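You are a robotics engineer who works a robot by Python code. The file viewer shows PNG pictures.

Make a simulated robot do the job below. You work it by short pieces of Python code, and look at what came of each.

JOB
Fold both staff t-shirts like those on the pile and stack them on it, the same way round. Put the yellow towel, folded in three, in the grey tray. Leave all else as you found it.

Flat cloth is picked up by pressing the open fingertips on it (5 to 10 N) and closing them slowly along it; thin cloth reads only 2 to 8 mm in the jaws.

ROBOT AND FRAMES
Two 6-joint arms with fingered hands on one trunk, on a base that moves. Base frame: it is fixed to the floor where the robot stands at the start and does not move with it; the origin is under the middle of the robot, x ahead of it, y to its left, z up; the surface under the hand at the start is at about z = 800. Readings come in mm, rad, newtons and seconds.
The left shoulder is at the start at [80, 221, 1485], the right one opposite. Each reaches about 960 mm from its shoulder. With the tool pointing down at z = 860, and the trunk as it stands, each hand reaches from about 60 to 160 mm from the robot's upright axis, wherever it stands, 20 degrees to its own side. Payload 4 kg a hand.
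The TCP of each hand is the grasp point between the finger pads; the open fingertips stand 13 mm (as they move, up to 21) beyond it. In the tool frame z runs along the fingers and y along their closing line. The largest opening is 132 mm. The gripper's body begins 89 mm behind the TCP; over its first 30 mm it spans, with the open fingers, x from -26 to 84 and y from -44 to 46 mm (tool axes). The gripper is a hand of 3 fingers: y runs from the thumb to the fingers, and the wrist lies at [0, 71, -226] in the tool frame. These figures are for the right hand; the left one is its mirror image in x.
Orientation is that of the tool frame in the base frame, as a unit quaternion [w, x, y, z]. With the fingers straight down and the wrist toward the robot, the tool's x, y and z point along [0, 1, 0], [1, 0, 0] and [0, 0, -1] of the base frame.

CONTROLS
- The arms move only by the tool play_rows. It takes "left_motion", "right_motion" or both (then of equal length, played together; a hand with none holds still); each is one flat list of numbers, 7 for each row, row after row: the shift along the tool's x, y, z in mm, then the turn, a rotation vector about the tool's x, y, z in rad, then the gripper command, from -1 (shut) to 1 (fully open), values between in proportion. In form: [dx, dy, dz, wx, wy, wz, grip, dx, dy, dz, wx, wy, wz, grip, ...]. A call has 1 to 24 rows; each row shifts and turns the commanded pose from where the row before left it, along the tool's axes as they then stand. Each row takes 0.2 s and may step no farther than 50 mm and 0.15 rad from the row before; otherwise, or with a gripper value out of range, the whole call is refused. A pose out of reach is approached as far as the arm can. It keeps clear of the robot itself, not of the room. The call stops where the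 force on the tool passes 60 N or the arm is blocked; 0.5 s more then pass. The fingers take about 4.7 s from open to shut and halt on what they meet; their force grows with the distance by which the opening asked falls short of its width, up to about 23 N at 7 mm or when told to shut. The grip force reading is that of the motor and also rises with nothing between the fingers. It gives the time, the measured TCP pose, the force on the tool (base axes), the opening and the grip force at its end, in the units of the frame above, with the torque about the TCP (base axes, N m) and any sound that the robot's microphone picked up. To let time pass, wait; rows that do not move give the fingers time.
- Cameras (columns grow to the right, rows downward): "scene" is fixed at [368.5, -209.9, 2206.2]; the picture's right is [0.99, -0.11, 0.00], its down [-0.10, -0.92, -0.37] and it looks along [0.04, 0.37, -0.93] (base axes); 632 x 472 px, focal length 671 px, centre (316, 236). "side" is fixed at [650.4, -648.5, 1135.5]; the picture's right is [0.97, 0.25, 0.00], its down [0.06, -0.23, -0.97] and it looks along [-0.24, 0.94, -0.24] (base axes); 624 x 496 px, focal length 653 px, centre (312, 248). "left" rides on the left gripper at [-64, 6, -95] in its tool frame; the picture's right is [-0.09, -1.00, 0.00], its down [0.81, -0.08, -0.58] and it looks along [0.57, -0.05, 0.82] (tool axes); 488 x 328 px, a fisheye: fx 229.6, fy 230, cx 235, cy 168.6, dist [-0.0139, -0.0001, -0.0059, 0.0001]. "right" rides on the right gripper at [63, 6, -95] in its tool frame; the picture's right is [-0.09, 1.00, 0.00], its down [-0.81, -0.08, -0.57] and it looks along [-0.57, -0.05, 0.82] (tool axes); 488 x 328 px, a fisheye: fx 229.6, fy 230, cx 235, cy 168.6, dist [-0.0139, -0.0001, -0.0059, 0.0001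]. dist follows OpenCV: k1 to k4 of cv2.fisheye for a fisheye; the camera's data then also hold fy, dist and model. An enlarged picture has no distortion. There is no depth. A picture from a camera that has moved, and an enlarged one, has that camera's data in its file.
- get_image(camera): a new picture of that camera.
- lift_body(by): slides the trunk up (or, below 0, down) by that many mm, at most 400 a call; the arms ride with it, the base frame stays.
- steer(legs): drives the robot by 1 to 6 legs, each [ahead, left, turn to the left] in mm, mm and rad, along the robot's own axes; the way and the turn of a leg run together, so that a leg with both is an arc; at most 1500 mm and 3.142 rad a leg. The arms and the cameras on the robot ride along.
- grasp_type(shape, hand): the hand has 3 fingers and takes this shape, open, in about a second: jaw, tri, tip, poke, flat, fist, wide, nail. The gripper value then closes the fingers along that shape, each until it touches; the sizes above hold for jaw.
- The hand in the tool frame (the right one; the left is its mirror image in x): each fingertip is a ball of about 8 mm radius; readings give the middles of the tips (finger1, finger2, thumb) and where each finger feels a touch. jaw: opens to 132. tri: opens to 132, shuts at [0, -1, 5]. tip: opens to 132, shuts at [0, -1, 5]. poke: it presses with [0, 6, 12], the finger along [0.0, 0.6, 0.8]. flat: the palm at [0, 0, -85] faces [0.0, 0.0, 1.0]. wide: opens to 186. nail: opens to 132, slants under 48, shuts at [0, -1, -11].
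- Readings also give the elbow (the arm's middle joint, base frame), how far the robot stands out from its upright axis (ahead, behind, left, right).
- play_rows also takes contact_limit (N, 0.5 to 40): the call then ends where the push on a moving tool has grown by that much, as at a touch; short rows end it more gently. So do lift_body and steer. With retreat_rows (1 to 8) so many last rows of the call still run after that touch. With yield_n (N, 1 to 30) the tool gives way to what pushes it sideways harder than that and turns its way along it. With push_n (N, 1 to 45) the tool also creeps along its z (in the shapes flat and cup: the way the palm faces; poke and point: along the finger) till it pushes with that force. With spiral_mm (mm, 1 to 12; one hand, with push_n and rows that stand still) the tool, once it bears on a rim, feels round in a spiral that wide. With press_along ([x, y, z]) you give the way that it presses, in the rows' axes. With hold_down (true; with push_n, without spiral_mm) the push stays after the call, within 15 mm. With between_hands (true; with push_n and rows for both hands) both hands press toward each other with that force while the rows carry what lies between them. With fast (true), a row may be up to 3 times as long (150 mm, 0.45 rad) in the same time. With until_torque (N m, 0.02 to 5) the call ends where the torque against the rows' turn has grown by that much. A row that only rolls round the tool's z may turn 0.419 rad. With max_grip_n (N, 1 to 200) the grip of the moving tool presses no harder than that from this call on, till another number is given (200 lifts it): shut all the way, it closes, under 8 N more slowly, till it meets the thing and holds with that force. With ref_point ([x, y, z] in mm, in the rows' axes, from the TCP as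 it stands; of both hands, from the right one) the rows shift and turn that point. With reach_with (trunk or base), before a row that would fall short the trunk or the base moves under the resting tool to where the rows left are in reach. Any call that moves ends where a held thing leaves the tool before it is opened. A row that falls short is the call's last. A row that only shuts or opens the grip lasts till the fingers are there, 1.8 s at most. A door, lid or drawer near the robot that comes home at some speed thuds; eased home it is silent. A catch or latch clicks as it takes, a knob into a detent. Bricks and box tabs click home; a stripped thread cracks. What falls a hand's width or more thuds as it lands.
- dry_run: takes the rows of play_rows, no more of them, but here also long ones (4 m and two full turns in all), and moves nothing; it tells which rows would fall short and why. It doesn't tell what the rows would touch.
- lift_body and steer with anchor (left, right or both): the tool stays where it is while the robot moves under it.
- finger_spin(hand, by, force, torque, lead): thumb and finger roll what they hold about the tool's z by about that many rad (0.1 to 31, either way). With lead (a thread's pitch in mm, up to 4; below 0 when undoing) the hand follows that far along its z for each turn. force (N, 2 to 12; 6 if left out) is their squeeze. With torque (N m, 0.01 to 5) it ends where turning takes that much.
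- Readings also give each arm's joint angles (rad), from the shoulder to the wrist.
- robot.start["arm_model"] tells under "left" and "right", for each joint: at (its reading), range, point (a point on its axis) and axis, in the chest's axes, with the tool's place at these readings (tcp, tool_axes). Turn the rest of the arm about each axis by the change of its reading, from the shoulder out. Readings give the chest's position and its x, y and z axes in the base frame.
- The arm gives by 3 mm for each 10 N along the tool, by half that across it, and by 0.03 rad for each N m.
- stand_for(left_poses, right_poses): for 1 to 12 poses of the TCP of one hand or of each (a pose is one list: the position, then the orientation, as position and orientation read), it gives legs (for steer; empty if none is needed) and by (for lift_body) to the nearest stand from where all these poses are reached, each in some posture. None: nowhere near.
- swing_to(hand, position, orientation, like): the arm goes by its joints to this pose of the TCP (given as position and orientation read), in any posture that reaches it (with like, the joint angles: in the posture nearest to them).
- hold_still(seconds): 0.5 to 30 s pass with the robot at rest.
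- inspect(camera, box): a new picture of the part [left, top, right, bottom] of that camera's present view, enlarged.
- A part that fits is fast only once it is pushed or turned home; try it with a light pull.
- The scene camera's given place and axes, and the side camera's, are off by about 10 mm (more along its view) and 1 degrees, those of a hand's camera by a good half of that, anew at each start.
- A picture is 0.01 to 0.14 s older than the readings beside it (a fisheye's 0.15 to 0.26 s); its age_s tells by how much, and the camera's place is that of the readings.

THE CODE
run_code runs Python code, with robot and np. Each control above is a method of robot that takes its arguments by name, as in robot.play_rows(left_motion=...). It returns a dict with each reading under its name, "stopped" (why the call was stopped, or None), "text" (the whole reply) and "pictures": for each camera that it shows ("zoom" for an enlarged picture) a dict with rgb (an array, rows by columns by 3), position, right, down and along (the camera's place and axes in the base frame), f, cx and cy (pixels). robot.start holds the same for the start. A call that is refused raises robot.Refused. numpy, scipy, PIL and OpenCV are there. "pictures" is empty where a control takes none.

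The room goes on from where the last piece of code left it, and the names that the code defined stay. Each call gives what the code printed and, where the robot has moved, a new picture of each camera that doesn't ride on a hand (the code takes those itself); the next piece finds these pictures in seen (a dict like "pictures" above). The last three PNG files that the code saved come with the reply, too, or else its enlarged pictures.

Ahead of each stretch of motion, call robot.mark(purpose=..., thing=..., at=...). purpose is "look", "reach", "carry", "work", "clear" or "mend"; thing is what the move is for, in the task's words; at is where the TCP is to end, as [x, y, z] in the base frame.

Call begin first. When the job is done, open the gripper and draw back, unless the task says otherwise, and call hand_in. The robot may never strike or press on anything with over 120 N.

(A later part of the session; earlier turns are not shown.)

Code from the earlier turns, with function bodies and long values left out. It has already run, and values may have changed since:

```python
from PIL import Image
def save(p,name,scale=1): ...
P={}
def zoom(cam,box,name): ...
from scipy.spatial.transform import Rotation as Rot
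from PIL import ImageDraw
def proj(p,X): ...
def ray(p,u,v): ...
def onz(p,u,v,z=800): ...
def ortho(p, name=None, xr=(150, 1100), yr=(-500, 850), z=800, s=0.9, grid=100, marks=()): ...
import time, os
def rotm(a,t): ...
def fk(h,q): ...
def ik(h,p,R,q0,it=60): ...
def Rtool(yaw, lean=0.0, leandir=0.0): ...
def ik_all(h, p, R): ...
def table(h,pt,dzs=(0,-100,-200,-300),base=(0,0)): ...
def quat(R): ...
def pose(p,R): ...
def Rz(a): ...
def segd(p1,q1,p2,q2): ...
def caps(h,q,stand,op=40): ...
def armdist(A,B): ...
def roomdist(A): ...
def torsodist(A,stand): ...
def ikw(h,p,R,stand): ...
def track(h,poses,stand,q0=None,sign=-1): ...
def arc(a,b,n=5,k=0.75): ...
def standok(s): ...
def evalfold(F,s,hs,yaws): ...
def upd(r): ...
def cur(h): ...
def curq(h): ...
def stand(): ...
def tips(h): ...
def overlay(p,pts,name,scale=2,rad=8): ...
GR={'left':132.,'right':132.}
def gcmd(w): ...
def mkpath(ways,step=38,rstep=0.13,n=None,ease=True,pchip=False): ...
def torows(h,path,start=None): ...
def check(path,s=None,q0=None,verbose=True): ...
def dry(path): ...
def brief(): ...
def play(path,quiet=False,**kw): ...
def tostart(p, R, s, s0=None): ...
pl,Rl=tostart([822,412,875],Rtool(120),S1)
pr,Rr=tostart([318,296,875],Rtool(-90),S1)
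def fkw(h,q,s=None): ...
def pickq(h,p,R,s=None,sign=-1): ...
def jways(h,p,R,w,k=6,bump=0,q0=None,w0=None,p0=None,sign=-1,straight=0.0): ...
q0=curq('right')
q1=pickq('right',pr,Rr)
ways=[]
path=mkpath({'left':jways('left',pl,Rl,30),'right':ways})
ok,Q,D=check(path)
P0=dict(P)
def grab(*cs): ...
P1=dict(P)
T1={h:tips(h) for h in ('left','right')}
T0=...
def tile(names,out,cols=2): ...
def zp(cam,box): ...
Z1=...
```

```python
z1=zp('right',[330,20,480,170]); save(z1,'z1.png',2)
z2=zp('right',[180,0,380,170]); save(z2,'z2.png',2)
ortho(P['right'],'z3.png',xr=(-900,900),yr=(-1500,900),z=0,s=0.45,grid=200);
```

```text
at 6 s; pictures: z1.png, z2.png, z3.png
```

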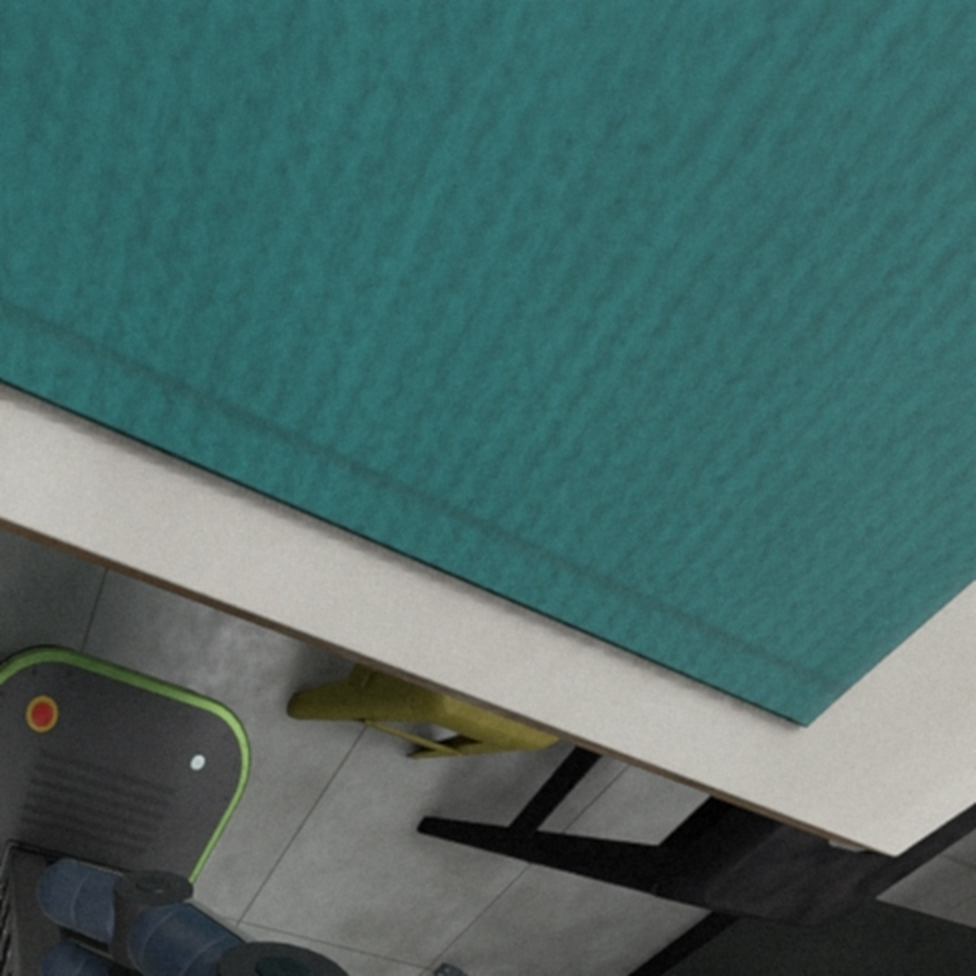

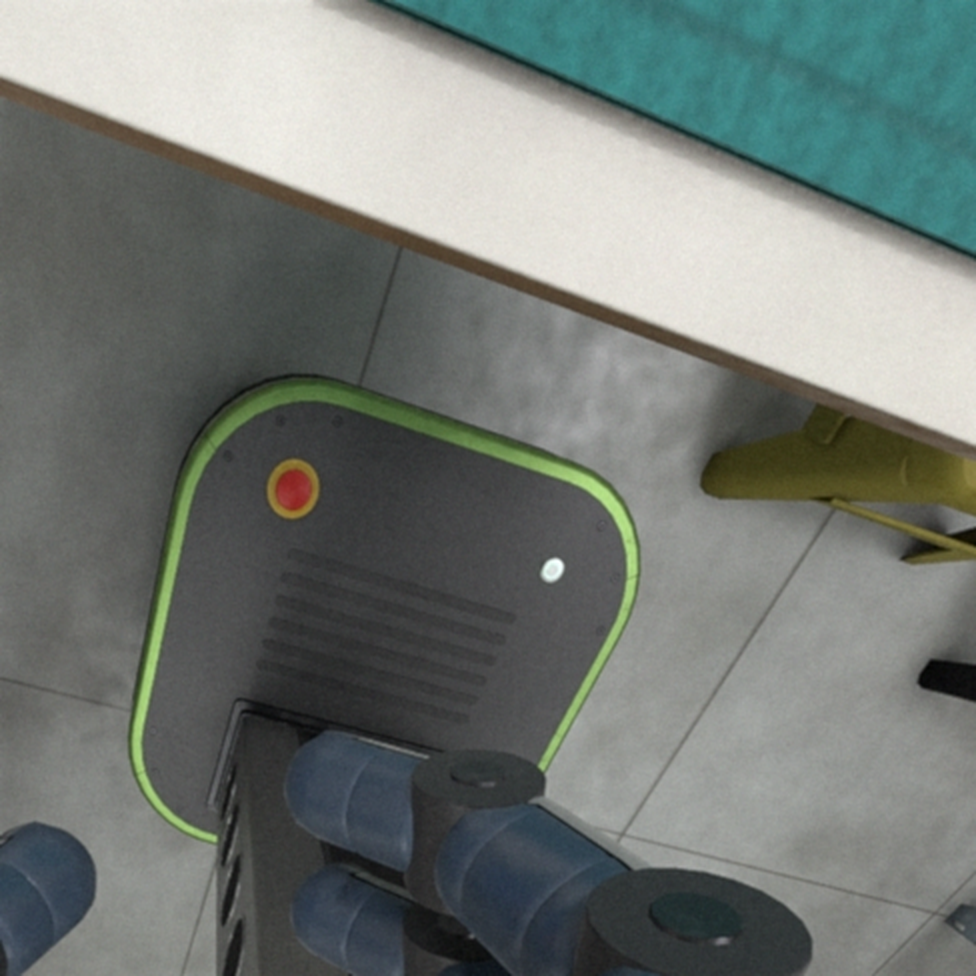

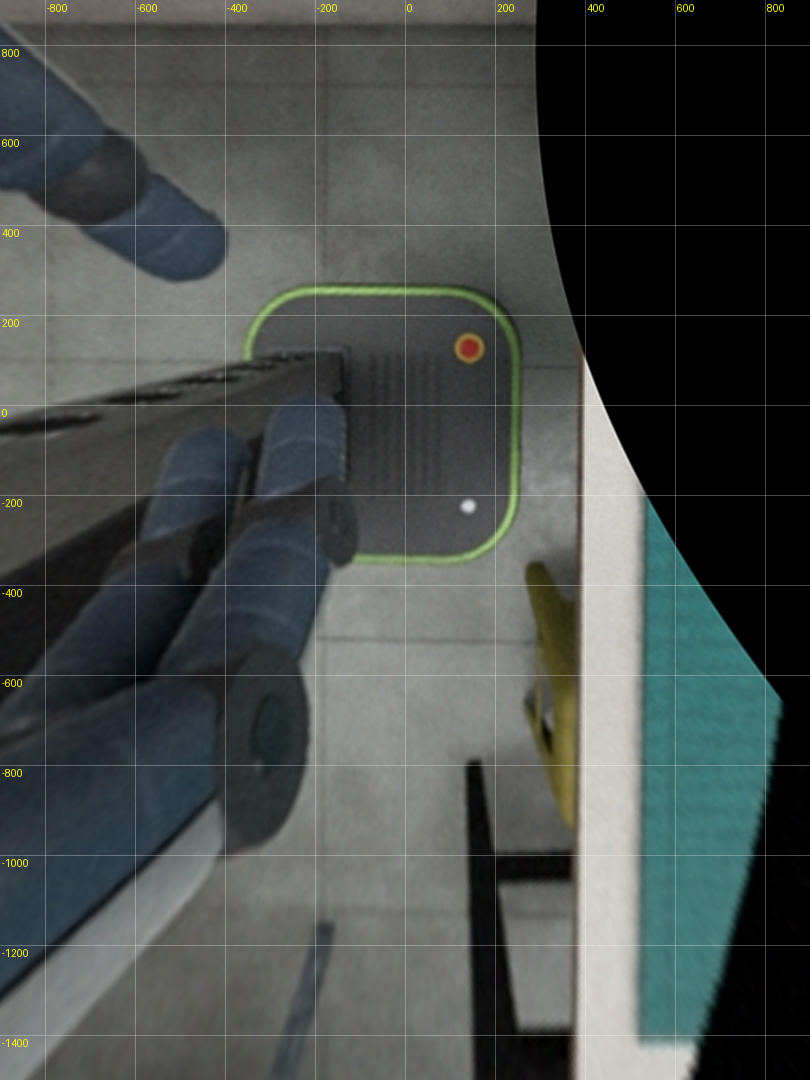

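```python
from scipy.optimize import least_squares
CAL={c:np.zeros(6) for c in('scene','side','left','right')}
def cal(p,c,x=None,Rref=None):
    """corrected copy; correction is in the axes of the (unturned) camera"""
    x=CAL[c] if x is None else x
    A=np.stack([p['right'],p['down'],p['along']],1); B=A if Rref is None else Rref
    Q=B@Rot.from_rotvec(x[3:]).as_matrix()@B.T; A2=Q@A; q=dict(p)
    q['position']=np.asarray(p['position'])+B@x[:3]; q['right'],q['down'],q['along']=A2.T
    return q
h2=lambda u,v:(u/2-.5,v/2-.5)
OBS=[]  # cam,pic,point or name,uv,sigma
for X,uv in zip(T0['left'],[(206,248),(218,317),(713,328)]): OBS.append(('left',P0['left'],X,h2(*uv),1))
for X,uv in zip(T0['right'],[(717,250),(703,322),(203,327)]): OBS.append(('right',P0['right'],X,h2(*uv),1))
for X,uv in zip(T1['left'],[(382,259),(381,333),(552,310)]): OBS.append(('left',P1['left'],X,h2(*uv),1))
for X,uv in zip(T1['right'],[(535,259),(537,334),(358,310)]): OBS.append(('right',P1['right'],X,h2(*uv),1))
for X,uv in zip(T1['left'],[(198,343),(232,297),(322,383)]): OBS.append(('scene',Z1['a'],X,uv,3))
for X,uv in zip(T1['left'],[(849-632,353),(905-632,346),(990-632,368)]): OBS.append(('side',Z1['b'],X,uv,3))
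for X,uv in zip(T1['right'][:2],[(400,860-496),(301,863-496)]): OBS.append(('side',Z1['c'],X,uv,4))
za=zp('scene',[330,190,530,340]); zb=zp('side',[310,160,624,290])
OBS+=[('scene',za,T0['left'][0],h2(1085,355),3),('scene',za,T0['left'][1],h2(1068,285),3),('scene',za,T0['right'][2],h2(125,835),3)]
OBS+=[('side',zb,T0['right'][2],h2(75,592),1.5),('side',zb,T0['right'][1],h2(567,640),1.5),('side',zb,T0['left'][2],h2(683,614),1.5),('side',zb,T0['left'][0],h2(1130,432),1.5)]
for n,uv in dict(hemL=(498,515),pitL=(863,473),slL=(840,437),stL=(941,360),shL=(1064,483),coL=(1151,589),coR=(1189,727),shR=(1167,866),pitR=(954,936)).items(): OBS.append(('scene',P1['scene'],n,h2(*uv),.7))
for n,uv in dict(hemL=(329,496),pitL=(740,296),slL=(704,262),stL=(811,70),hemR=(548,631),coL=(956,298)).items(): OBS.append(('left',P1['left'],n,h2(*uv),1))
for n,uv in dict(coL=(276,36),shL=(327,205),stL=(436,426),slL=(608,416),pitL=(602,350)).items(): OBS.append(('left',P0['left'],n,h2(*uv),1))
for n,uv in dict(coR=(925,310),pitR=(643,480),slR=(623,512)).items(): OBS.append(('right',P0['right'],n,h2(*uv),1))
OBS.append(('right',P1['right'],'hemR',h2(936,195),1))
for n,uv in dict(hemR=(57,452),hemL=(242,292),pitL=(506,314),slL=(494,301),stL=(575,292)).items(): OBS.append(('side',P1['side'],n,uv,1))
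def bundle(OBS):
    names=sorted({o[2] for o in OBS if isinstance(o[2],str)}); cams=list(CAL)
    x0=np.r_[np.zeros(24),804,np.concatenate([[onz(o[1],*o[3])[:2] for o in OBS if isinstance(o[2],str) and o[2]==n][0] for n in names])]
    def f(x):
        r=[]
        for c,p,X,uv,s in OBS:
            if isinstance(X,str): i=names.index(X); X=np.r_[x[25+2*i:27+2*i],x[24]]
            k=cams.index(c); r+=list((proj(cal(p,c,x[6*k:6*k+6]),X)-uv)/s)
        for k,c in enumerate(cams):
            g=1 if k<2 else .55
            r+=list(x[6*k:6*k+3]/(np.array([8,8,15])*g))+list(x[6*k+3:6*k+6]/(0.015*g))
        return np.array(r+[(x[24]-804)/6])
    so=least_squares(f,x0,loss='soft_l1',x_scale=np.r_[np.tile([1,1,1,.001,.001,.001],4),np.ones(len(x0)-24)]); x=so.x
    for k,c in enumerate(cams): CAL[c]=x[6*k:6*k+6]; print(c,np.round(CAL[c][:3],1),np.round(np.degrees(CAL[c][3:]),2))
    print('z',x[24],'rms',np.sqrt(np.mean(so.fun**2)),'max',np.abs(so.fun).max())
    return {n:np.r_[x[25+2*i:27+2*i],x[24]] for i,n in enumerate(names)}
LM=bundle(OBS)
for n in LM: print(n,np.round(LM[n],1))
def pic(c): return cal(robot.get_image(camera=c)['pictures'][c],c)
def zpic(c,box):
    z=zp(c,box)
    if c in('scene','side'): return cal(z,c)
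    p=robot.get_image(camera=c)['pictures'][c]; return cal(z,c,Rref=np.stack([p['right'],p['down'],p['along']],1))
sc=cal(P0['scene'],'scene')
for n,uv,z in [('pile nl',(485,346),835),('pile nr',(762,312),835),('pile fr',(720,119),835),('pile fl',(470,151),835),('col n',(780,268),835),('col f',(757,162),835),('corner',(1031,85),800),('edge',(466,450),800),('edge',(503,940),800),('wall',(1262,930),800)]: print(n,np.round(onz(sc,*h2(*uv),z)))
sd=cal(Z1['d'],'side')
def tri(obs):
    A=np.zeros((3,3)); b=np.zeros(3)
    for p,uv in obs:
        d=ray(p,*uv); M=np.eye(3)-np.outer(d,d); A+=M; b+=M@p['position']
    X=np.linalg.solve(A,b); return X,[round(float(np.linalg.norm(np.cross(X-p['position'],ray(p,*uv)))),1) for p,uv in obs]
print(tri([(sc,h2(780,268)),(sd,(1191-632,829-496))]),tri([(sc,h2(757,162)),(sd,(1183-632,726-496))]))
```

```text
scene [ 3.3 -1.8 -5.7] [-0.03  0.51  0.68]
side [ 3.9 -0.2 -1. ] [-0.62 -0.03 -0.14]
left [ 2.   4.7 -4. ] [ 0.14 -0.1  -0.5 ]
right [ 5.8  1.4 -1.6] [-1.16  0.19 -0.19]
z 803.5451554963935 rms 3.4320303127973357 max 20.59267066112564
coL [991.6 140.5 803.5]
coR [991.7 -11.3 803.5]
hemL [291.1 313.6 803.5]
hemR [ 292.4 -184.3  803.5]
pitL [705.9 313.7 803.5]
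pitR [ 701.3 -184.7  803.5]
shL [928.4 274.3 803.5]
shR [ 930.5 -145.7  803.5]
slL [688.  359.9 803.5]
slR [ 688.6 -237.4  803.5]
stL [819.5 443.6 803.5]
pile nl [297. 510. 835.]
pile nr [619. 514. 835.]
pile fr [611. 787. 835.]
pile fl [301. 777. 835.]
col n [649. 570. 835.]
col f [646. 719. 835.]
corner [1020.  815.  800.]
edge [262. 399. 800.]
edge [ 257. -133.  800.]
wall [1010. -217.  800.]
(array([653.12156311, 577.95742398, 820.60288989]), [0.9, 0.9]) (array([649.00897616, 729.93603761, 818.82566578]), [0.1, 0.1])
at 6 s; pictures: 051_zoom.png, 052_zoom.png
```

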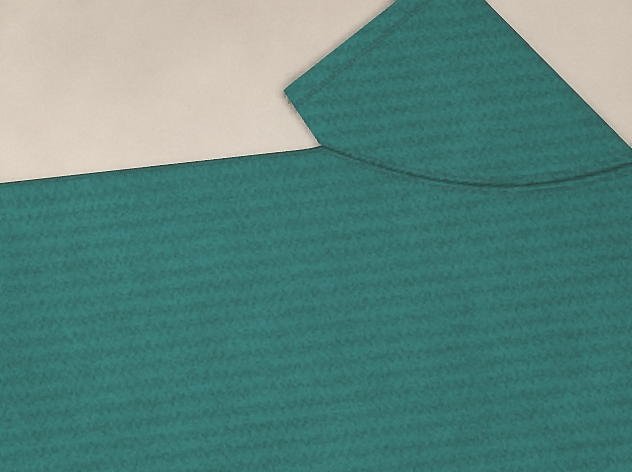

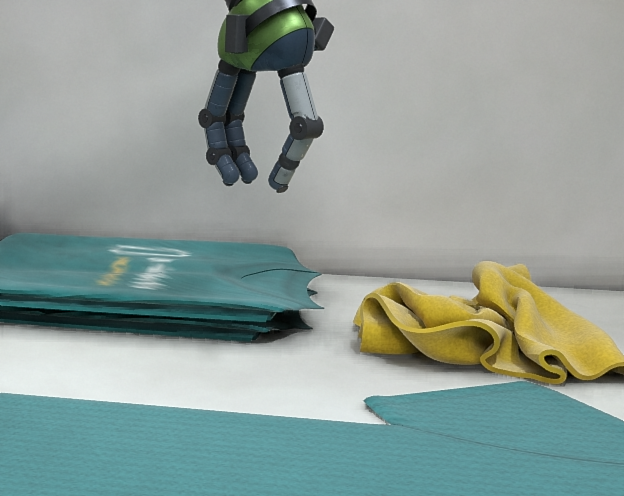

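```python
for c,p,X,uv,s in OBS:
    n=X if isinstance(X,str) else 'tip'
    XX=LM[X] if isinstance(X,str) else X
    e=proj(cal(p,c),XX)-uv
    if np.abs(e/s).max()>1.5: print(c,n,np.round(uv),np.round(e,1))
```

```text
left tip [356. 164.] [-0.8  2. ]
left tip [190. 129.] [-0.4 -3.1]
right tip [267. 129.] [-0.9 -3.1]
right tip [268. 166.] [ 0.3 -1.8]
scene tip [198 343] [ 31.7 -48.8]
scene tip [232 297] [-37.6  46.3]
side tip [217 353] [53.9 -8.1]
side tip [273 346] [-61.8   6.2]
scene stL [470. 180.] [-1.2 -0.1]
left slL [352. 130.] [-0.5 -1.6]
left hemR [274. 315.] [ 2.1 -0.4]
at 6 s; pictures: none, as the robot has not moved
```

```python
for key in ('a','b'):
    idx=[i for i,o in enumerate(OBS) if o[1] is Z1[key]]
    a,b=OBS[idx[0]],OBS[idx[1]]; OBS[idx[0]]=a[:2]+(b[2],)+a[3:]; OBS[idx[1]]=b[:2]+(a[2],)+b[3:]
LM=bundle(OBS)
for n in LM: print(n,np.round(LM[n],1))
sc=cal(P0['scene'],'scene'); sd=cal(Z1['d'],'side')
print(tri([(sc,h2(780,268)),(sd,(1191-632,829-496))]),tri([(sc,h2(757,162)),(sd,(1183-632,726-496))]))
for n,uv,z in [('pile nl',(485,346),825),('pile nr',(762,312),825),('pile fr',(720,119),825),('pile fl',(470,151),825),('corner',(1031,85),800),('edge',(466,450),800),('edge',(503,940),800),('wall',(1262,930),800)]: print(n,np.round(onz(sc,*h2(*uv),z)))
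def drive(x,y,hd,**kw):
    b=stand(); d=Rz(-b[2])@np.array([x-b[0],y-b[1],0]); dh=hd-b[2]
    # one arc that ends at (x,y,hd)
    if abs(dh)>1e-3: d=Rz(-dh/2)@d*(dh/2)/np.sin(dh/2)
    r=upd(robot.steer(legs=[[float(d[0]),float(d[1]),float(dh)]],**kw)); brief(); return r
def lift(by,**kw):
    r=upd(robot.lift_body(by=float(by),**kw)); brief(); return r
robot.mark(purpose='reach',thing='teal t-shirt, left sleeve and hem corner',at=[822,412,875])
r=drive(100,150,np.radians(-20)); print(r['text'])
```

```text
scene [ 3.5 -2.  -7.4] [-0.04  0.48  0.62]
side [ 5.6  0.1 -0.8] [-0.6  -0.14 -0.15]
left [ 2.   4.6 -4. ] [ 0.08 -0.1  -0.54]
right [ 5.7  1.4 -1.7] [-1.18  0.23 -0.21]
z 803.665314342549 rms 0.7975989440859051 max 3.106818786949546
coL [991.7 140.8 803.7]
coR [992.  -11.2 803.7]
hemL [290.5 313.2 803.7]
hemR [ 293.  -184.5  803.7]
pitL [705.7 313.8 803.7]
pitR [ 701.6 -185.   803.7]
shL [928.4 274.6 803.7]
shR [ 931.  -145.7  803.7]
slL [687.8 359.9 803.7]
slR [ 688.9 -237.5  803.7]
stL [819.1 443.8 803.7]
(array([652.33990535, 578.25956479, 820.73752634]), [0.8, 0.8]) (array([647.98736607, 730.31618127, 818.99251496]), [0.2, 0.2])
pile nl [295. 515. 825.]
pile nr [620. 520. 825.]
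pile fr [611. 795. 825.]
pile fl [299. 785. 825.]
corner [1019.  816.  800.]
edge [261. 398. 800.]
edge [ 257. -133.  800.]
wall [1010. -217.  800.]
left [823.5, 408.2, 961.8] F [-0.4, -1.3, -0.7] w 30.7 gf 0.1 tipz [948.7 948.8 949.6]
right [317.9, 295.7, 960.7] F [-0.3, 0.5, -0.3] w 29.9 gf 0.0 tipz [945.7 946.  948.4]
t 8.5 stand [ 9.5100e+01  1.5490e+02 -3.5500e-01  1.4845e+03] stopped None
time_s: 8.5
left_position: [823.5, 408.2, 961.8]
left_orientation: [0.0, -0.253, 0.967, 0.0]
left_force: [-0.4, -1.3, -0.7]
left_ft_torque: [0.19, -0.05, 0.02]
left_gripper_width: 30.7
left_gripper_force: 0.1
left_shape: jaw
left_fingertips: [[-12.3, 22.0, 5.1], [12.2, 22.0, 5.0], [0.1, -24.9, 4.2]]
left_joint angles: [0.607, 0.489, 0.0, 1.244, 0.67, -1.529, 1.874]
left_elbow: [454.0, 384.0, 1171.0]
right_position: [317.9, 295.7, 960.7]
right_orientation: [-0.001, 1.0, -0.003, -0.001]
right_force: [-0.3, 0.5, -0.3]
right_ft_torque: [-0.08, -0.06, -0.02]
right_gripper_width: 29.9
right_gripper_force: 0.0
right_shape: jaw
right_fingertips: [[12.2, 22.9, 6.9], [-11.7, 23.7, 6.7], [0.3, -24.1, 4.3]]
right_joint angles: [-1.306, 0.007, 0.0, 1.901, 0.393, -1.323, 2.546]
right_elbow: [120.0, -49.0, 1110.0]
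trunk travel left (down, up): [-737.0, 103.0]
robot x, y, heading: [95.1, 154.9, -0.355]
stands out: [650.0, 290.0, 600.0, 310.0]
chest position: [101.5, 154.1, 1484.5]
chest axes: [[0.937, -0.3492, -0.0014], [0.3492, 0.937, -0.001], [0.0016, 0.0005, 1.0]]
at 8 s; pictures: scene, side
```

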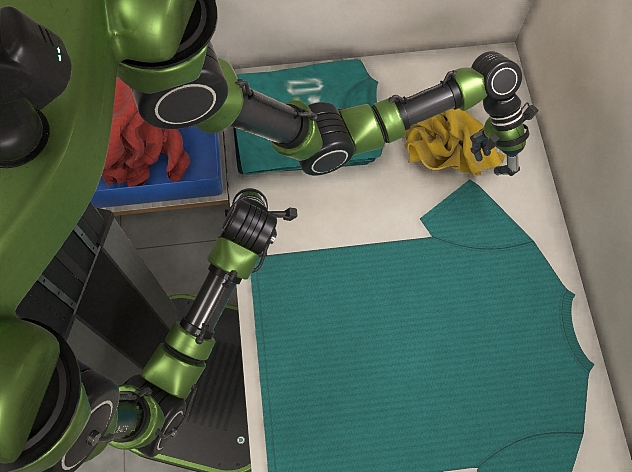

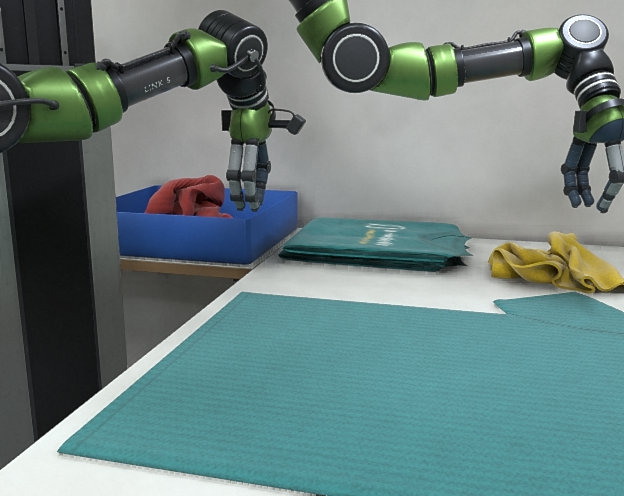

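```python
WALLX,WALLY=1012,816
r=lift(-85)
pl_,pr_=pic('left'),pic('right')
def near(p,c,name,half=90,z=803.5,s=3.4,marks=()):
    ortho(p,name,xr=(c[0]-half,c[0]+half),yr=(c[1]-half,c[1]+half),z=z,s=s,grid=20,marks=marks)
near(pl_,(810,410),'a.png',marks=list(tips('left'))+[LM['stL']]); near(pr_,(320,295),'b.png',marks=list(tips('right'))+[LM['hemL']])
tile(['a.png','b.png'],'z1.png')
```

```text
left [824.4, 408.8, 876.8] F [-0.4, -0.7, 1.0] w 30.7 gf 0.0 tipz [863.7 863.8 864.6]
right [318.5, 296.2, 876.4] F [-0.3, 0.8, 0.9] w 29.9 gf 0.1 tipz [861.4 861.7 864.1]
t 10.0 stand [ 9.5100e+01  1.5490e+02 -3.5500e-01  1.3993e+03] stopped None
at 10 s; pictures: scene, side, z1.png
```

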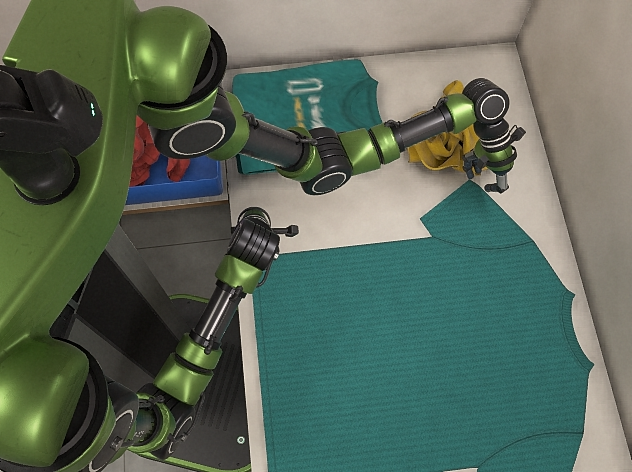

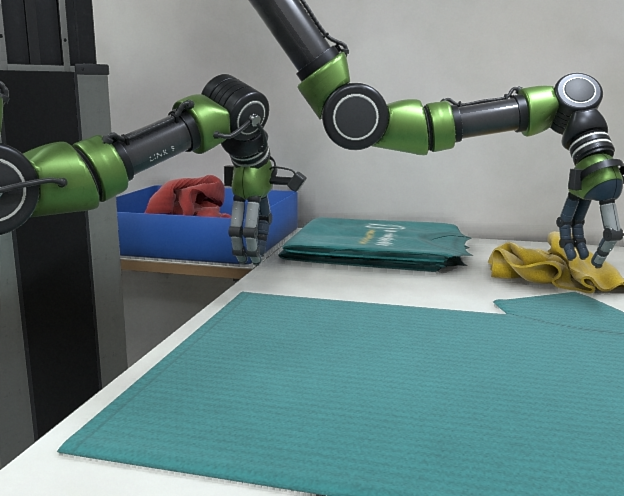

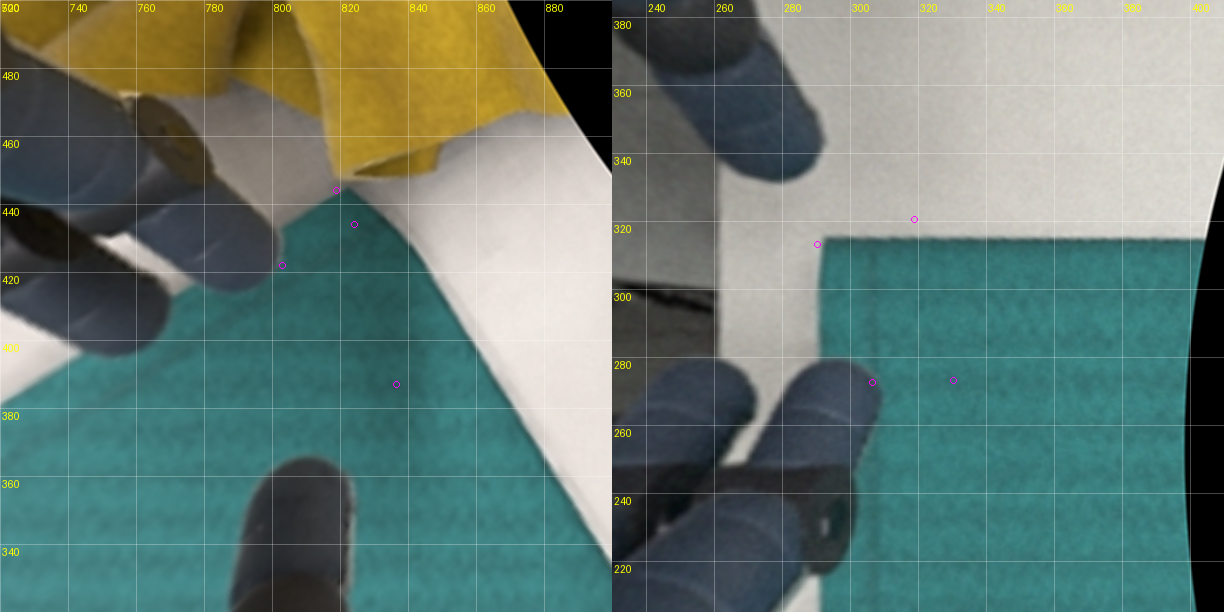

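```python
gl=np.array([824,406,821.]); gr=np.array([314,283,823.])
path=mkpath({'left':[(gl,Rtool(122),30)],'right':[(gr,Rtool(-90),30)]},n=4); check(path)
play(path)
r=upd(robot.play_rows(left_motion=[0,0,0,0,0,0,gcmd(30)]*6,right_motion=[0,0,0,0,0,0,gcmd(30)]*6,push_n=7)); print(r['text'])
brief()
```

```text
left rows 4 margin 0.52 jump 0.07 bad [] q [ 0.59  0.51  1.04  0.67 -1.35  1.81]
right rows 4 margin 0.49 jump 0.04 bad [] q [-1.27 -0.04  1.79  0.44 -1.2   2.45]
clear arm/room/torso [ 80. 112. 109.] at [0 3 0]
left [823.5, 405.6, 820.8] F [0.3, -0.7, 0.5] w 30.7 gf 0.1 tipz [807.6 807.7 808.8]
right [314.0, 282.0, 822.2] F [0.0, 1.2, 0.0] w 29.9 gf 0.0 tipz [807.3 807.5 809.9]
t 11.4 stand [ 9.5100e+01  1.5490e+02 -3.5500e-01  1.3994e+03] stopped None
time_s: 13.1
left_position: [823.2, 405.6, 815.0]
left_orientation: [0.001, -0.276, 0.961, 0.001]
left_force: [-1.8, -1.3, 8.0]
left_mean force: [-0.73, -0.47, 4.67]
left_ft_torque: [0.26, 0.07, 0.06]
left_gripper_width: 30.3
left_gripper_force: 0.1
left_shape: jaw
left_fingertips: [[-12.3, 22.0, 5.1], [12.2, 22.0, 5.0], [0.1, -24.9, 4.2]]
left_joint angles: [0.6, 0.485, 0.0, 1.068, 0.674, -1.354, 1.805]
left_elbow: [453.0, 383.0, 1086.0]
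right_position: [313.7, 282.8, 816.1]
right_orientation: [0.001, 1.0, 0.001, -0.001]
right_force: [0.5, 0.4, 7.6]
right_mean force: [0.48, 0.67, 4.58]
right_ft_torque: [-0.38, 0.03, 0.03]
right_gripper_width: 30.5
right_gripper_force: 0.0
right_shape: jaw
right_fingertips: [[11.9, 22.5, 5.2], [-11.8, 23.0, 4.4], [0.3, -24.1, 4.3]]
right_joint angles: [-1.293, -0.044, 0.0, 1.78, 0.426, -1.178, 2.456]
right_elbow: [109.0, -64.0, 1023.0]
left joints allow a turn about the tool's z of: [1.047, -1.047]
right joints allow a turn about the tool's z of: [0.349, -1.396]
trunk travel left (down, up): [-652.0, 188.0]
robot x, y, heading: [95.1, 154.9, -0.355]
stands out: [650.0, 290.0, 600.0, 310.0]
chest position: [100.4, 153.6, 1399.4]
chest axes: [[0.937, -0.3493, -0.0008], [0.3493, 0.937, -0.0004], [0.0009, 0.0001, 1.0]]
left [823.2, 405.6, 815.0] F [-1.8, -1.3, 8.0] w 30.3 gf 0.1 tipz [802.  802.  802.8]
right [313.7, 282.8, 816.1] F [0.5, 0.4, 7.6] w 30.5 gf 0.0 tipz [802.9 803.8 803.8]
t 13.1 stand [ 9.5100e+01  1.5490e+02 -3.5500e-01  1.3994e+03] stopped None
at 13 s; pictures: scene, side
```

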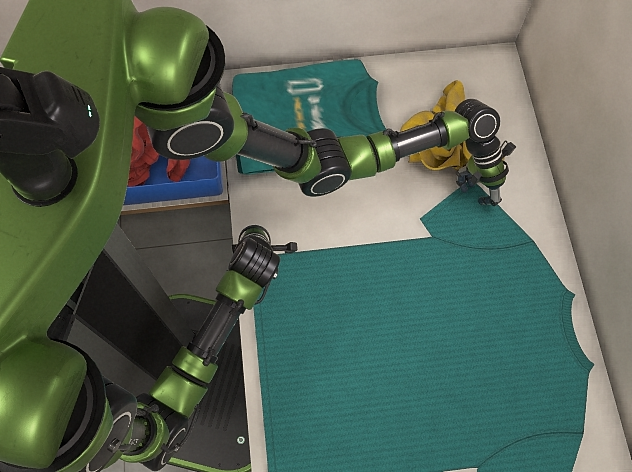

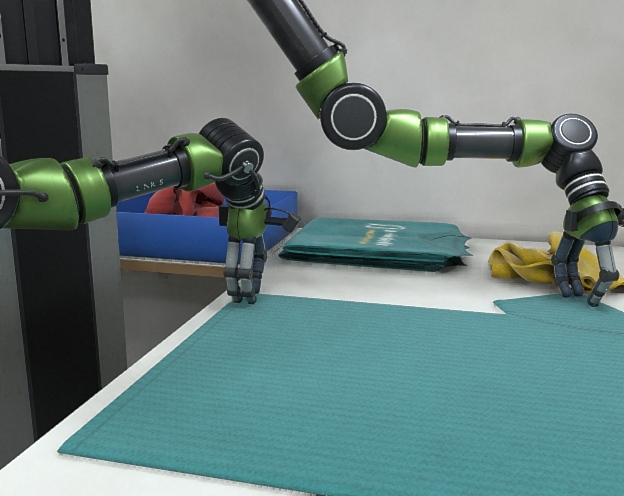

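```python
def closerows(w0,shift,n=8,extra=3):
    rows=[]
    for i in range(n): rows+=[0,shift/n,0,0,0,0,gcmd(w0*(1-(i+1)/n))]
    return rows+[0,0,0,0,0,0,-1]*extra
def hands(name='z1.png',hs=('left','right')):
    ns=[]
    for h in hs:
        P[h]=pic(h); save(P[h],h+'_.png',1.3 if len(hs)>1 else 2); ns.append(h+'_.png')
    tile(ns,name)
def zat(c,X,size,name=None,scale=1):
    base=cal(P0[c],c); u,v=proj(base,X); hw=size/2*base['f']/((np.array(X)-base['position'])@base['along'])
    H,W=base['rgb'].shape[:2]; hw=min(hw,W/2); hh=hw*H/W
    u=min(max(u,hw),W-hw); v=min(max(v,hh),H-hh)
    z=zpic(c,[u-hw,v-hh,u+hw,v+hh])
    if name: save(z,name,scale)
    return z
robot.mark(purpose='work',thing='teal t-shirt, pinch left side',at=[831,394,815])
r=upd(robot.play_rows(left_motion=closerows(30,-13),right_motion=closerows(30,13),push_n=7)); GR.update(left=0,right=0); brief()
print([l for l in r['text'].split('\n') if 'touch' in l or 'tips' in l])
hands()
zat('side',cur('left')[0],170,'a.png'); zat('side',cur('right')[0],170,'b.png'); tile(['a.png','b.png'],'z2.png')
```

```text
left [830.4, 395.4, 812.3] F [-1.9, 0.7, 6.7] w 11.8 gf 23.1 tipz [802.4 802.2 804.8]
right [313.6, 271.4, 813.4] F [0.9, 2.2, 6.5] w 13.0 gf 23.0 tipz [803.1 803.  805.6]
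t 15.6 stand [ 9.5100e+01  1.5490e+02 -3.5500e-01  1.3994e+03] stopped None
['left_fingertips: [[-12.3, 8.3, 1.9], [12.6, 9.5, 2.0], [0.5, -5.1, -0.5]]', 'right_fingertips: [[11.5, 7.1, 2.2], [-11.8, 7.7, 2.4], [-0.7, -8.2, -0.2]]']
at 17 s; pictures: scene, side, z1.png, z2.png
```

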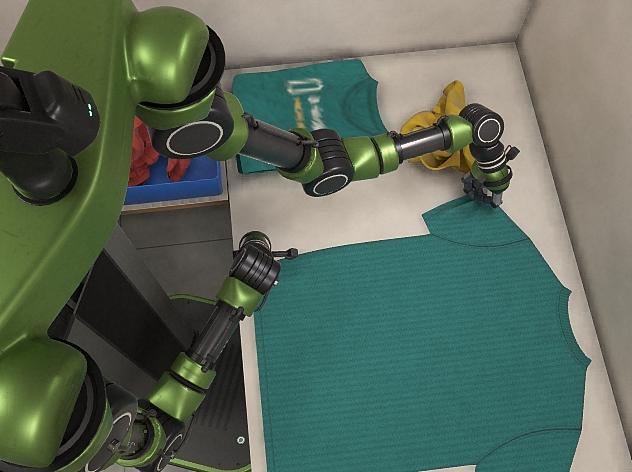

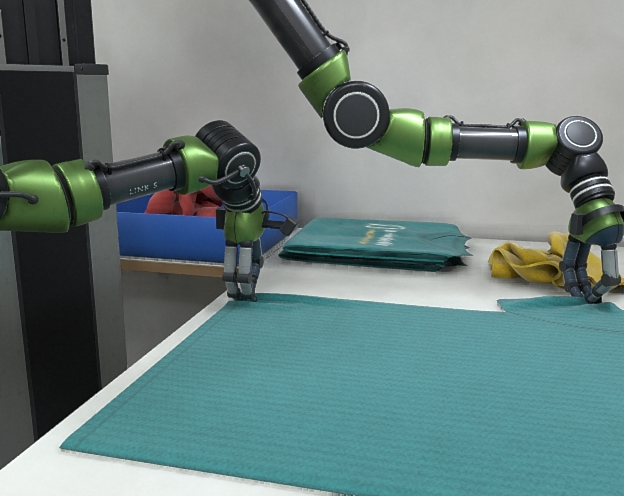

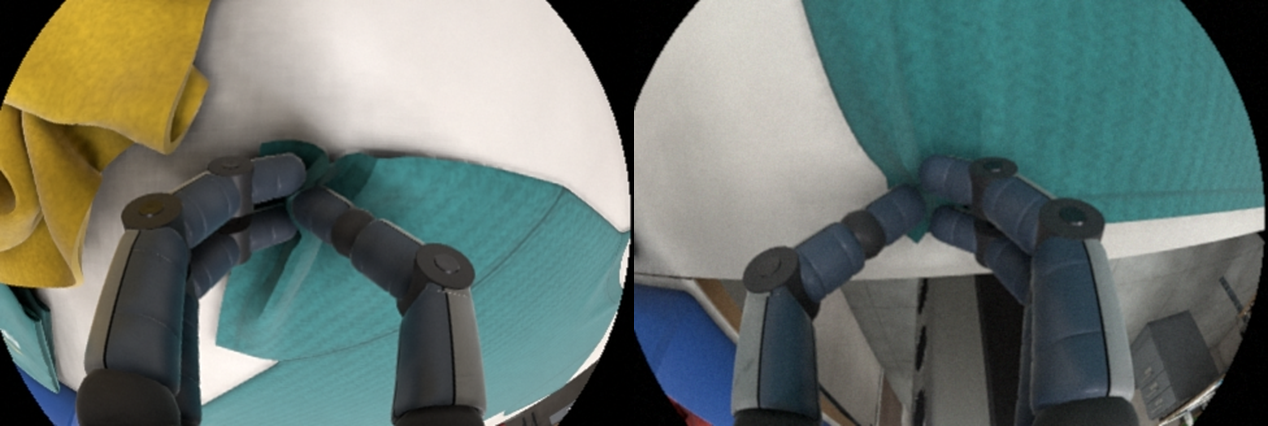

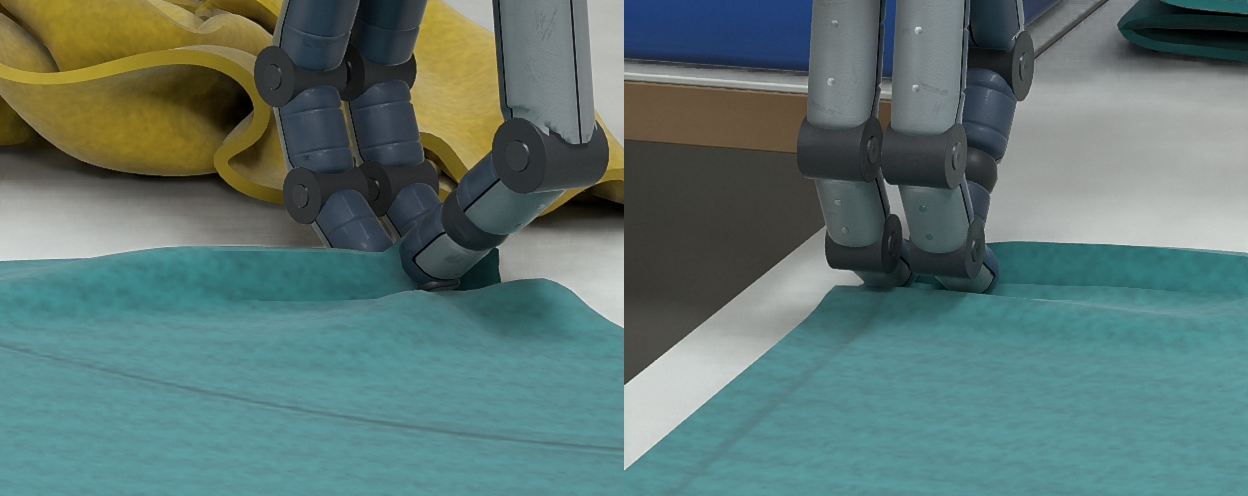

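```python
def top(name='top.png',xr=(230,1040),yr=(-230,500),s=1.4,z=803.5,marks=(),grid=50):
    # sharp top view from an enlarged scene picture mosaic
    base=cal(P0['scene'],'scene'); full=pic('scene')
    W=int((xr[1]-xr[0])*s); H=int((yr[1]-yr[0])*s)
    out=ortho(full,None,xr,yr,z,s).copy()
    uv=proj(base,np.array([[x,y,z] for x in xr for y in yr])); u0,v0=np.maximum(uv.min(0),0); u1,v1=np.minimum(uv.max(0),[632,472])
    k=max(1.0,min(6,s*2.3)); bw,bh=632/k,472/k
    nu=int(np.ceil((u1-u0)/(bw*.92))); nv=int(np.ceil((v1-v0)/(bh*.92)))
    xs=xr[0]+(np.arange(W)+.5)/s; ys=yr[1]-(np.arange(H)+.5)/s; X,Y=np.meshgrid(xs,ys); XYZ=np.stack([X,Y,np.full_like(X,z)],-1)
    for a in np.linspace(u0,max(u1-bw,u0),max(nu,1)):
        for b in np.linspace(v0,max(v1-bh,v0),max(nv,1)):
            a=min(a,632-bw); b=min(b,472-bh); zz=zpic('scene',[a,b,a+bw,b+bh]); q=proj(zz,XYZ)
            m=(q[...,0]>2)&(q[...,0]<629)&(q[...,1]>2)&(q[...,1]<469)
            o=ortho(zz,None,xr,yr,z,s); 
            if m.any():
                g=(out[m].astype(float).mean(0)/np.maximum(o[m].astype(float).mean(0),1)); out[m]=np.clip(o[m]*g,0,255)
    im=Image.fromarray(np.clip(out*1.25,0,255).astype(np.uint8)); d=ImageDraw.Draw(im,'RGBA')
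    if grid:
        for x in range(int(np.ceil(xr[0]/grid))*grid,int(xr[1])+1,grid):
            d.line([((x-xr[0])*s,0),((x-xr[0])*s,H)],fill=(255,255,255,45)); d.text(((x-xr[0])*s+2,2),str(x),fill=(0,0,255,255))
        for y in range(int(np.ceil(yr[0]/grid))*grid,int(yr[1])+1,grid):
            d.line([(0,(yr[1]-y)*s),(W,(yr[1]-y)*s)],fill=(255,255,255,45)); d.text((2,(yr[1]-y)*s+2),str(y),fill=(0,0,255,255))
    for m in marks:
        a,b=(m[0]-xr[0])*s,(yr[1]-m[1])*s; d.ellipse([a-3,b-3,a+3,b+3],outline=(255,0,255,255))
    im.save(name); return out
top(marks=list(LM.values()))
def foldways(a,b,yaw0,yaw1,lean,leandir,k=0.78,n=8,w=0):
    a=np.array(a,float); b=np.array(b,float); r=np.linalg.norm((b-a)[:2])/2; out=[]
    for t in np.arange(1,n+1)/n:
        th=np.pi*t; u=0.65*(1-np.cos(th))/2+0.35*t
        out.append((a+(b-a)*u+[0,0,k*r*np.sin(th)],Rtool(yaw0+(yaw1-yaw0)*t,lean*t,leandir),w))
    return out
for y1,ll,lr in [(90,35,30),(70,35,20),(90,45,35)]:
    path=mkpath({'left':foldways(cur('left')[0],[828,16,826],122,y1,ll,90),'right':foldways(cur('right')[0],[314,140,826],-90,-90,lr,90)},step=28)
    check(path)
```

```text
left rows 20 margin 0.34 jump 0.26 bad [16, 17, 18, 19] q [-0.15  0.93  0.55  0.14 -1.33  2.14]
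right rows 20 margin 0.47 jump 0.06 bad [] q [-0.55 -0.41  1.93  1.22 -1.37  1.6 ]
clear arm/room/torso [112.  98. 114.] at [ 4 19  0]
left rows 20 margin 0.26 jump 0.22 bad [15, 16, 17, 18, 19] q [-0.1   0.91  0.63  0.24 -1.53  1.91]
right rows 20 margin 0.45 jump 0.05 bad [] q [-0.68 -0.39  2.    1.02 -1.31  1.77]
clear arm/room/torso [115.  98. 114.] at [ 3 12  0]
left rows 20 margin 0.34 jump 0.23 bad [15, 16, 17, 18, 19] q [-0.16  0.91  0.63  0.04 -1.42  2.19]
right rows 20 margin 0.48 jump 0.07 bad [] q [-0.5  -0.4   1.88  1.32 -1.41  1.52]
clear arm/room/torso [112.  92. 114.] at [ 4 19  0]
at 23 s; pictures: top.png
```

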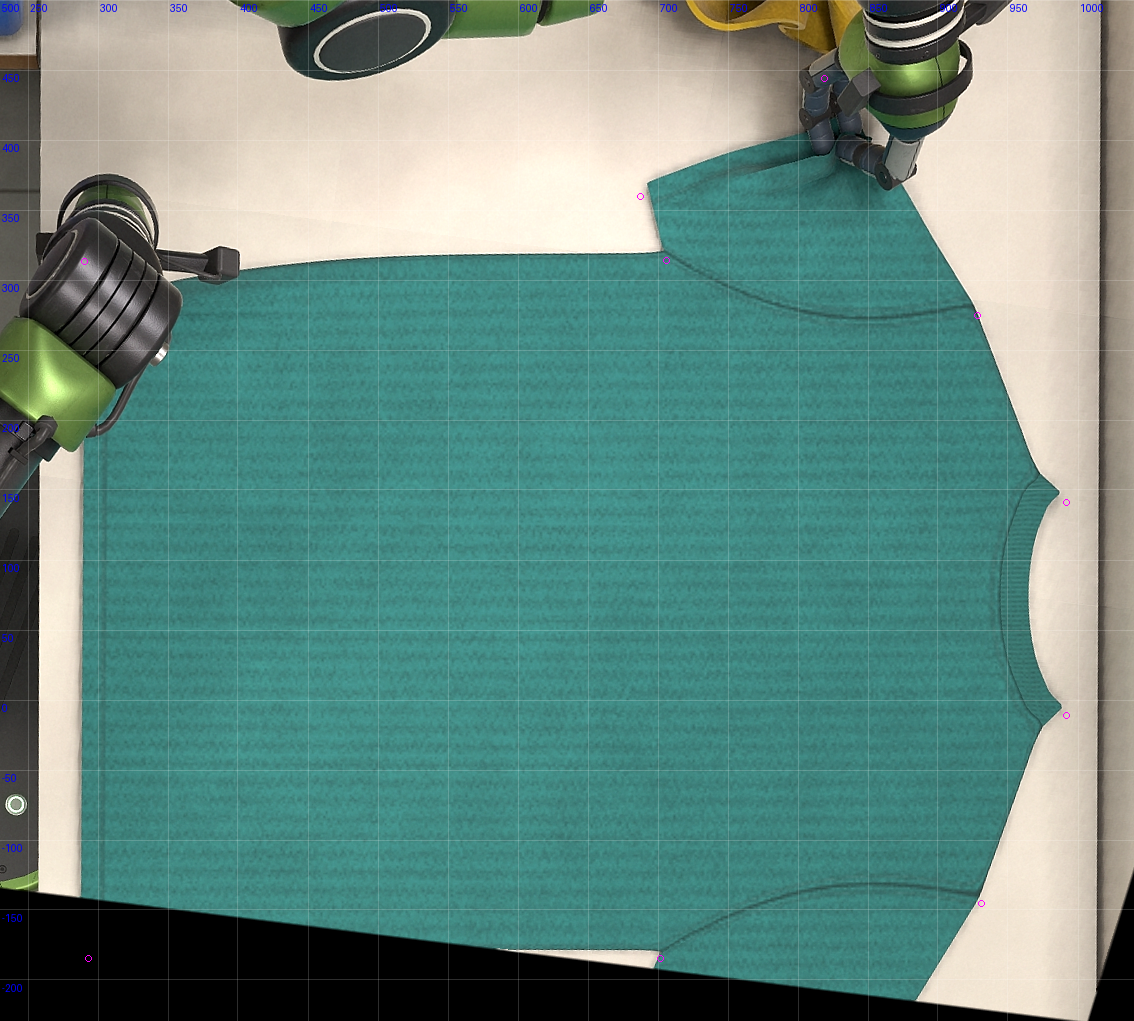

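```python
best=None
for y1,ll,ld in [(95,25,40),(105,20,50),(110,15,45),(100,25,30)]:
    path=mkpath({'left':foldways(cur('left')[0],[826,28,826],122,y1,ll,ld),'right':foldways(cur('right')[0],[313,148,826],-90,-90,30,90)},step=28)
    ok,Q,D=check(path)
    if ok and best is None: best=path
path=best; dry(path)
robot.mark(purpose='work',thing='teal t-shirt, fold left side in',at=[826,28,826])
k=11; play({h:v[:k] for h,v in path.items()}); hands()
```

```text
left rows 20 margin 0.46 jump 0.10 bad [] q [-0.19  0.6   0.88  0.22 -0.97  2.  ]
right rows 20 margin 0.48 jump 0.06 bad [] q [-0.59 -0.4   1.93  1.22 -1.34  1.61]
clear arm/room/torso [ 96.  98. 114.] at [ 6 19  0]
left rows 20 margin 0.47 jump 0.11 bad [] q [-0.17  0.65  0.82  0.22 -0.94  2.18]
right rows 20 margin 0.48 jump 0.06 bad [] q [-0.59 -0.4   1.93  1.22 -1.34  1.61]
clear arm/room/torso [100.  98. 114.] at [ 6 19  0]
left rows 20 margin 0.48 jump 0.10 bad [] q [-0.15  0.62  0.86  0.29 -0.92  2.23]
right rows 20 margin 0.48 jump 0.06 bad [] q [-0.59 -0.4   1.93  1.22 -1.34  1.61]
clear arm/room/torso [102.  98. 114.] at [ 6 19  0]
left rows 20 margin 0.49 jump 0.10 bad [] q [-0.18  0.53  0.98  0.25 -0.89  2.04]
right rows 20 margin 0.48 jump 0.06 bad [] q [-0.59 -0.4   1.93  1.22 -1.34  1.61]
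clear arm/room/torso [ 92.  98. 114.] at [ 7 19  0]
dry: every row is in reach
left [827.5, 187.5, 959.4] F [-0.2, -0.9, -0.3] w 7.8 gf 23.0 tipz [951.  946.7 950.8]
right [313.9, 200.1, 865.5] F [0.6, 2.1, 0.7] w 7.0 gf 23.5 tipz [852.7 851.9 858. ]
t 30.1 stand [ 9.5100e+01  1.5490e+02 -3.5500e-01  1.3994e+03] stopped None
at 31 s; pictures: scene, side, z1.png
```

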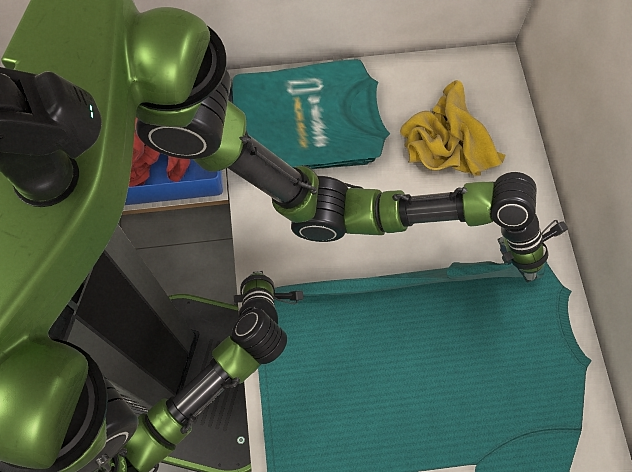

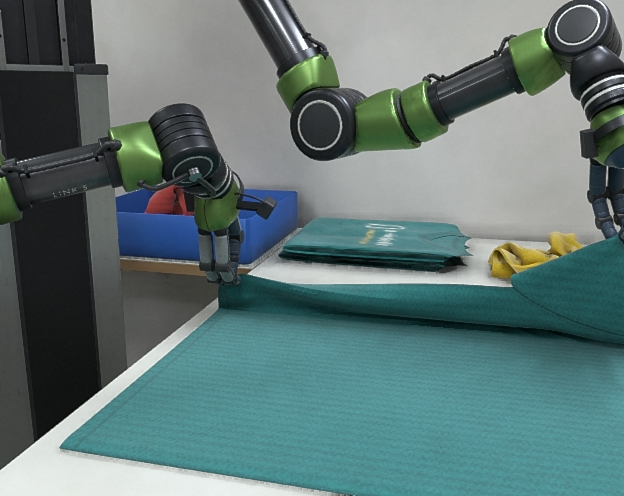

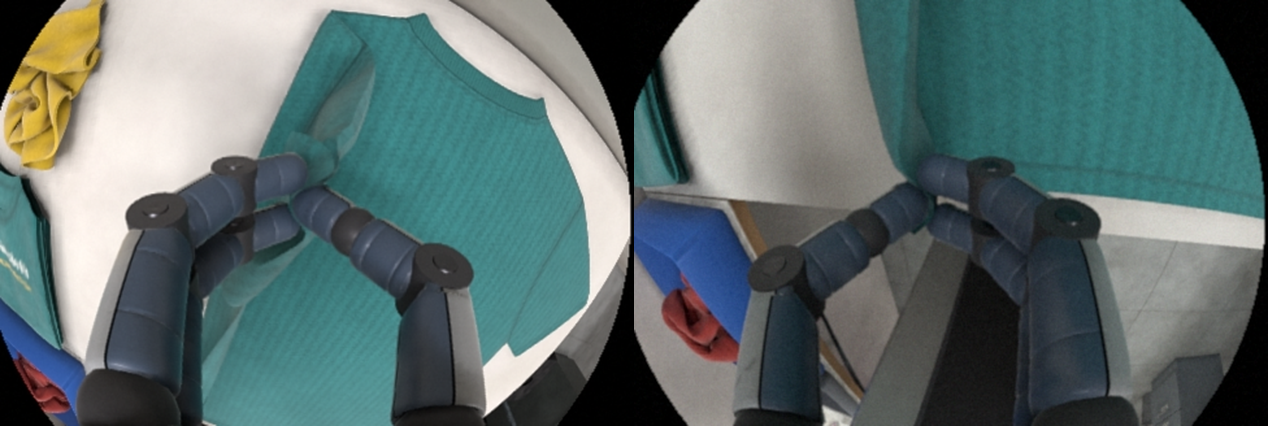

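```python
play({h:v[k:] for h,v in path.items()}); hands(); top(s=1.2)
```

```text
left [826.9, 28.4, 824.4] F [-0.6, -0.7, 0.6] w 7.7 gf 22.7 tipz [818.7 811.7 814.9]
right [312.8, 148.3, 825.9] F [1.1, 2.5, 0.9] w 7.0 gf 22.8 tipz [811.7 812.4 820. ]
t 34.1 stand [ 9.5100e+01  1.5490e+02 -3.5500e-01  1.3994e+03] stopped None
at 34 s; pictures: scene, side, z1.png, top.png
```

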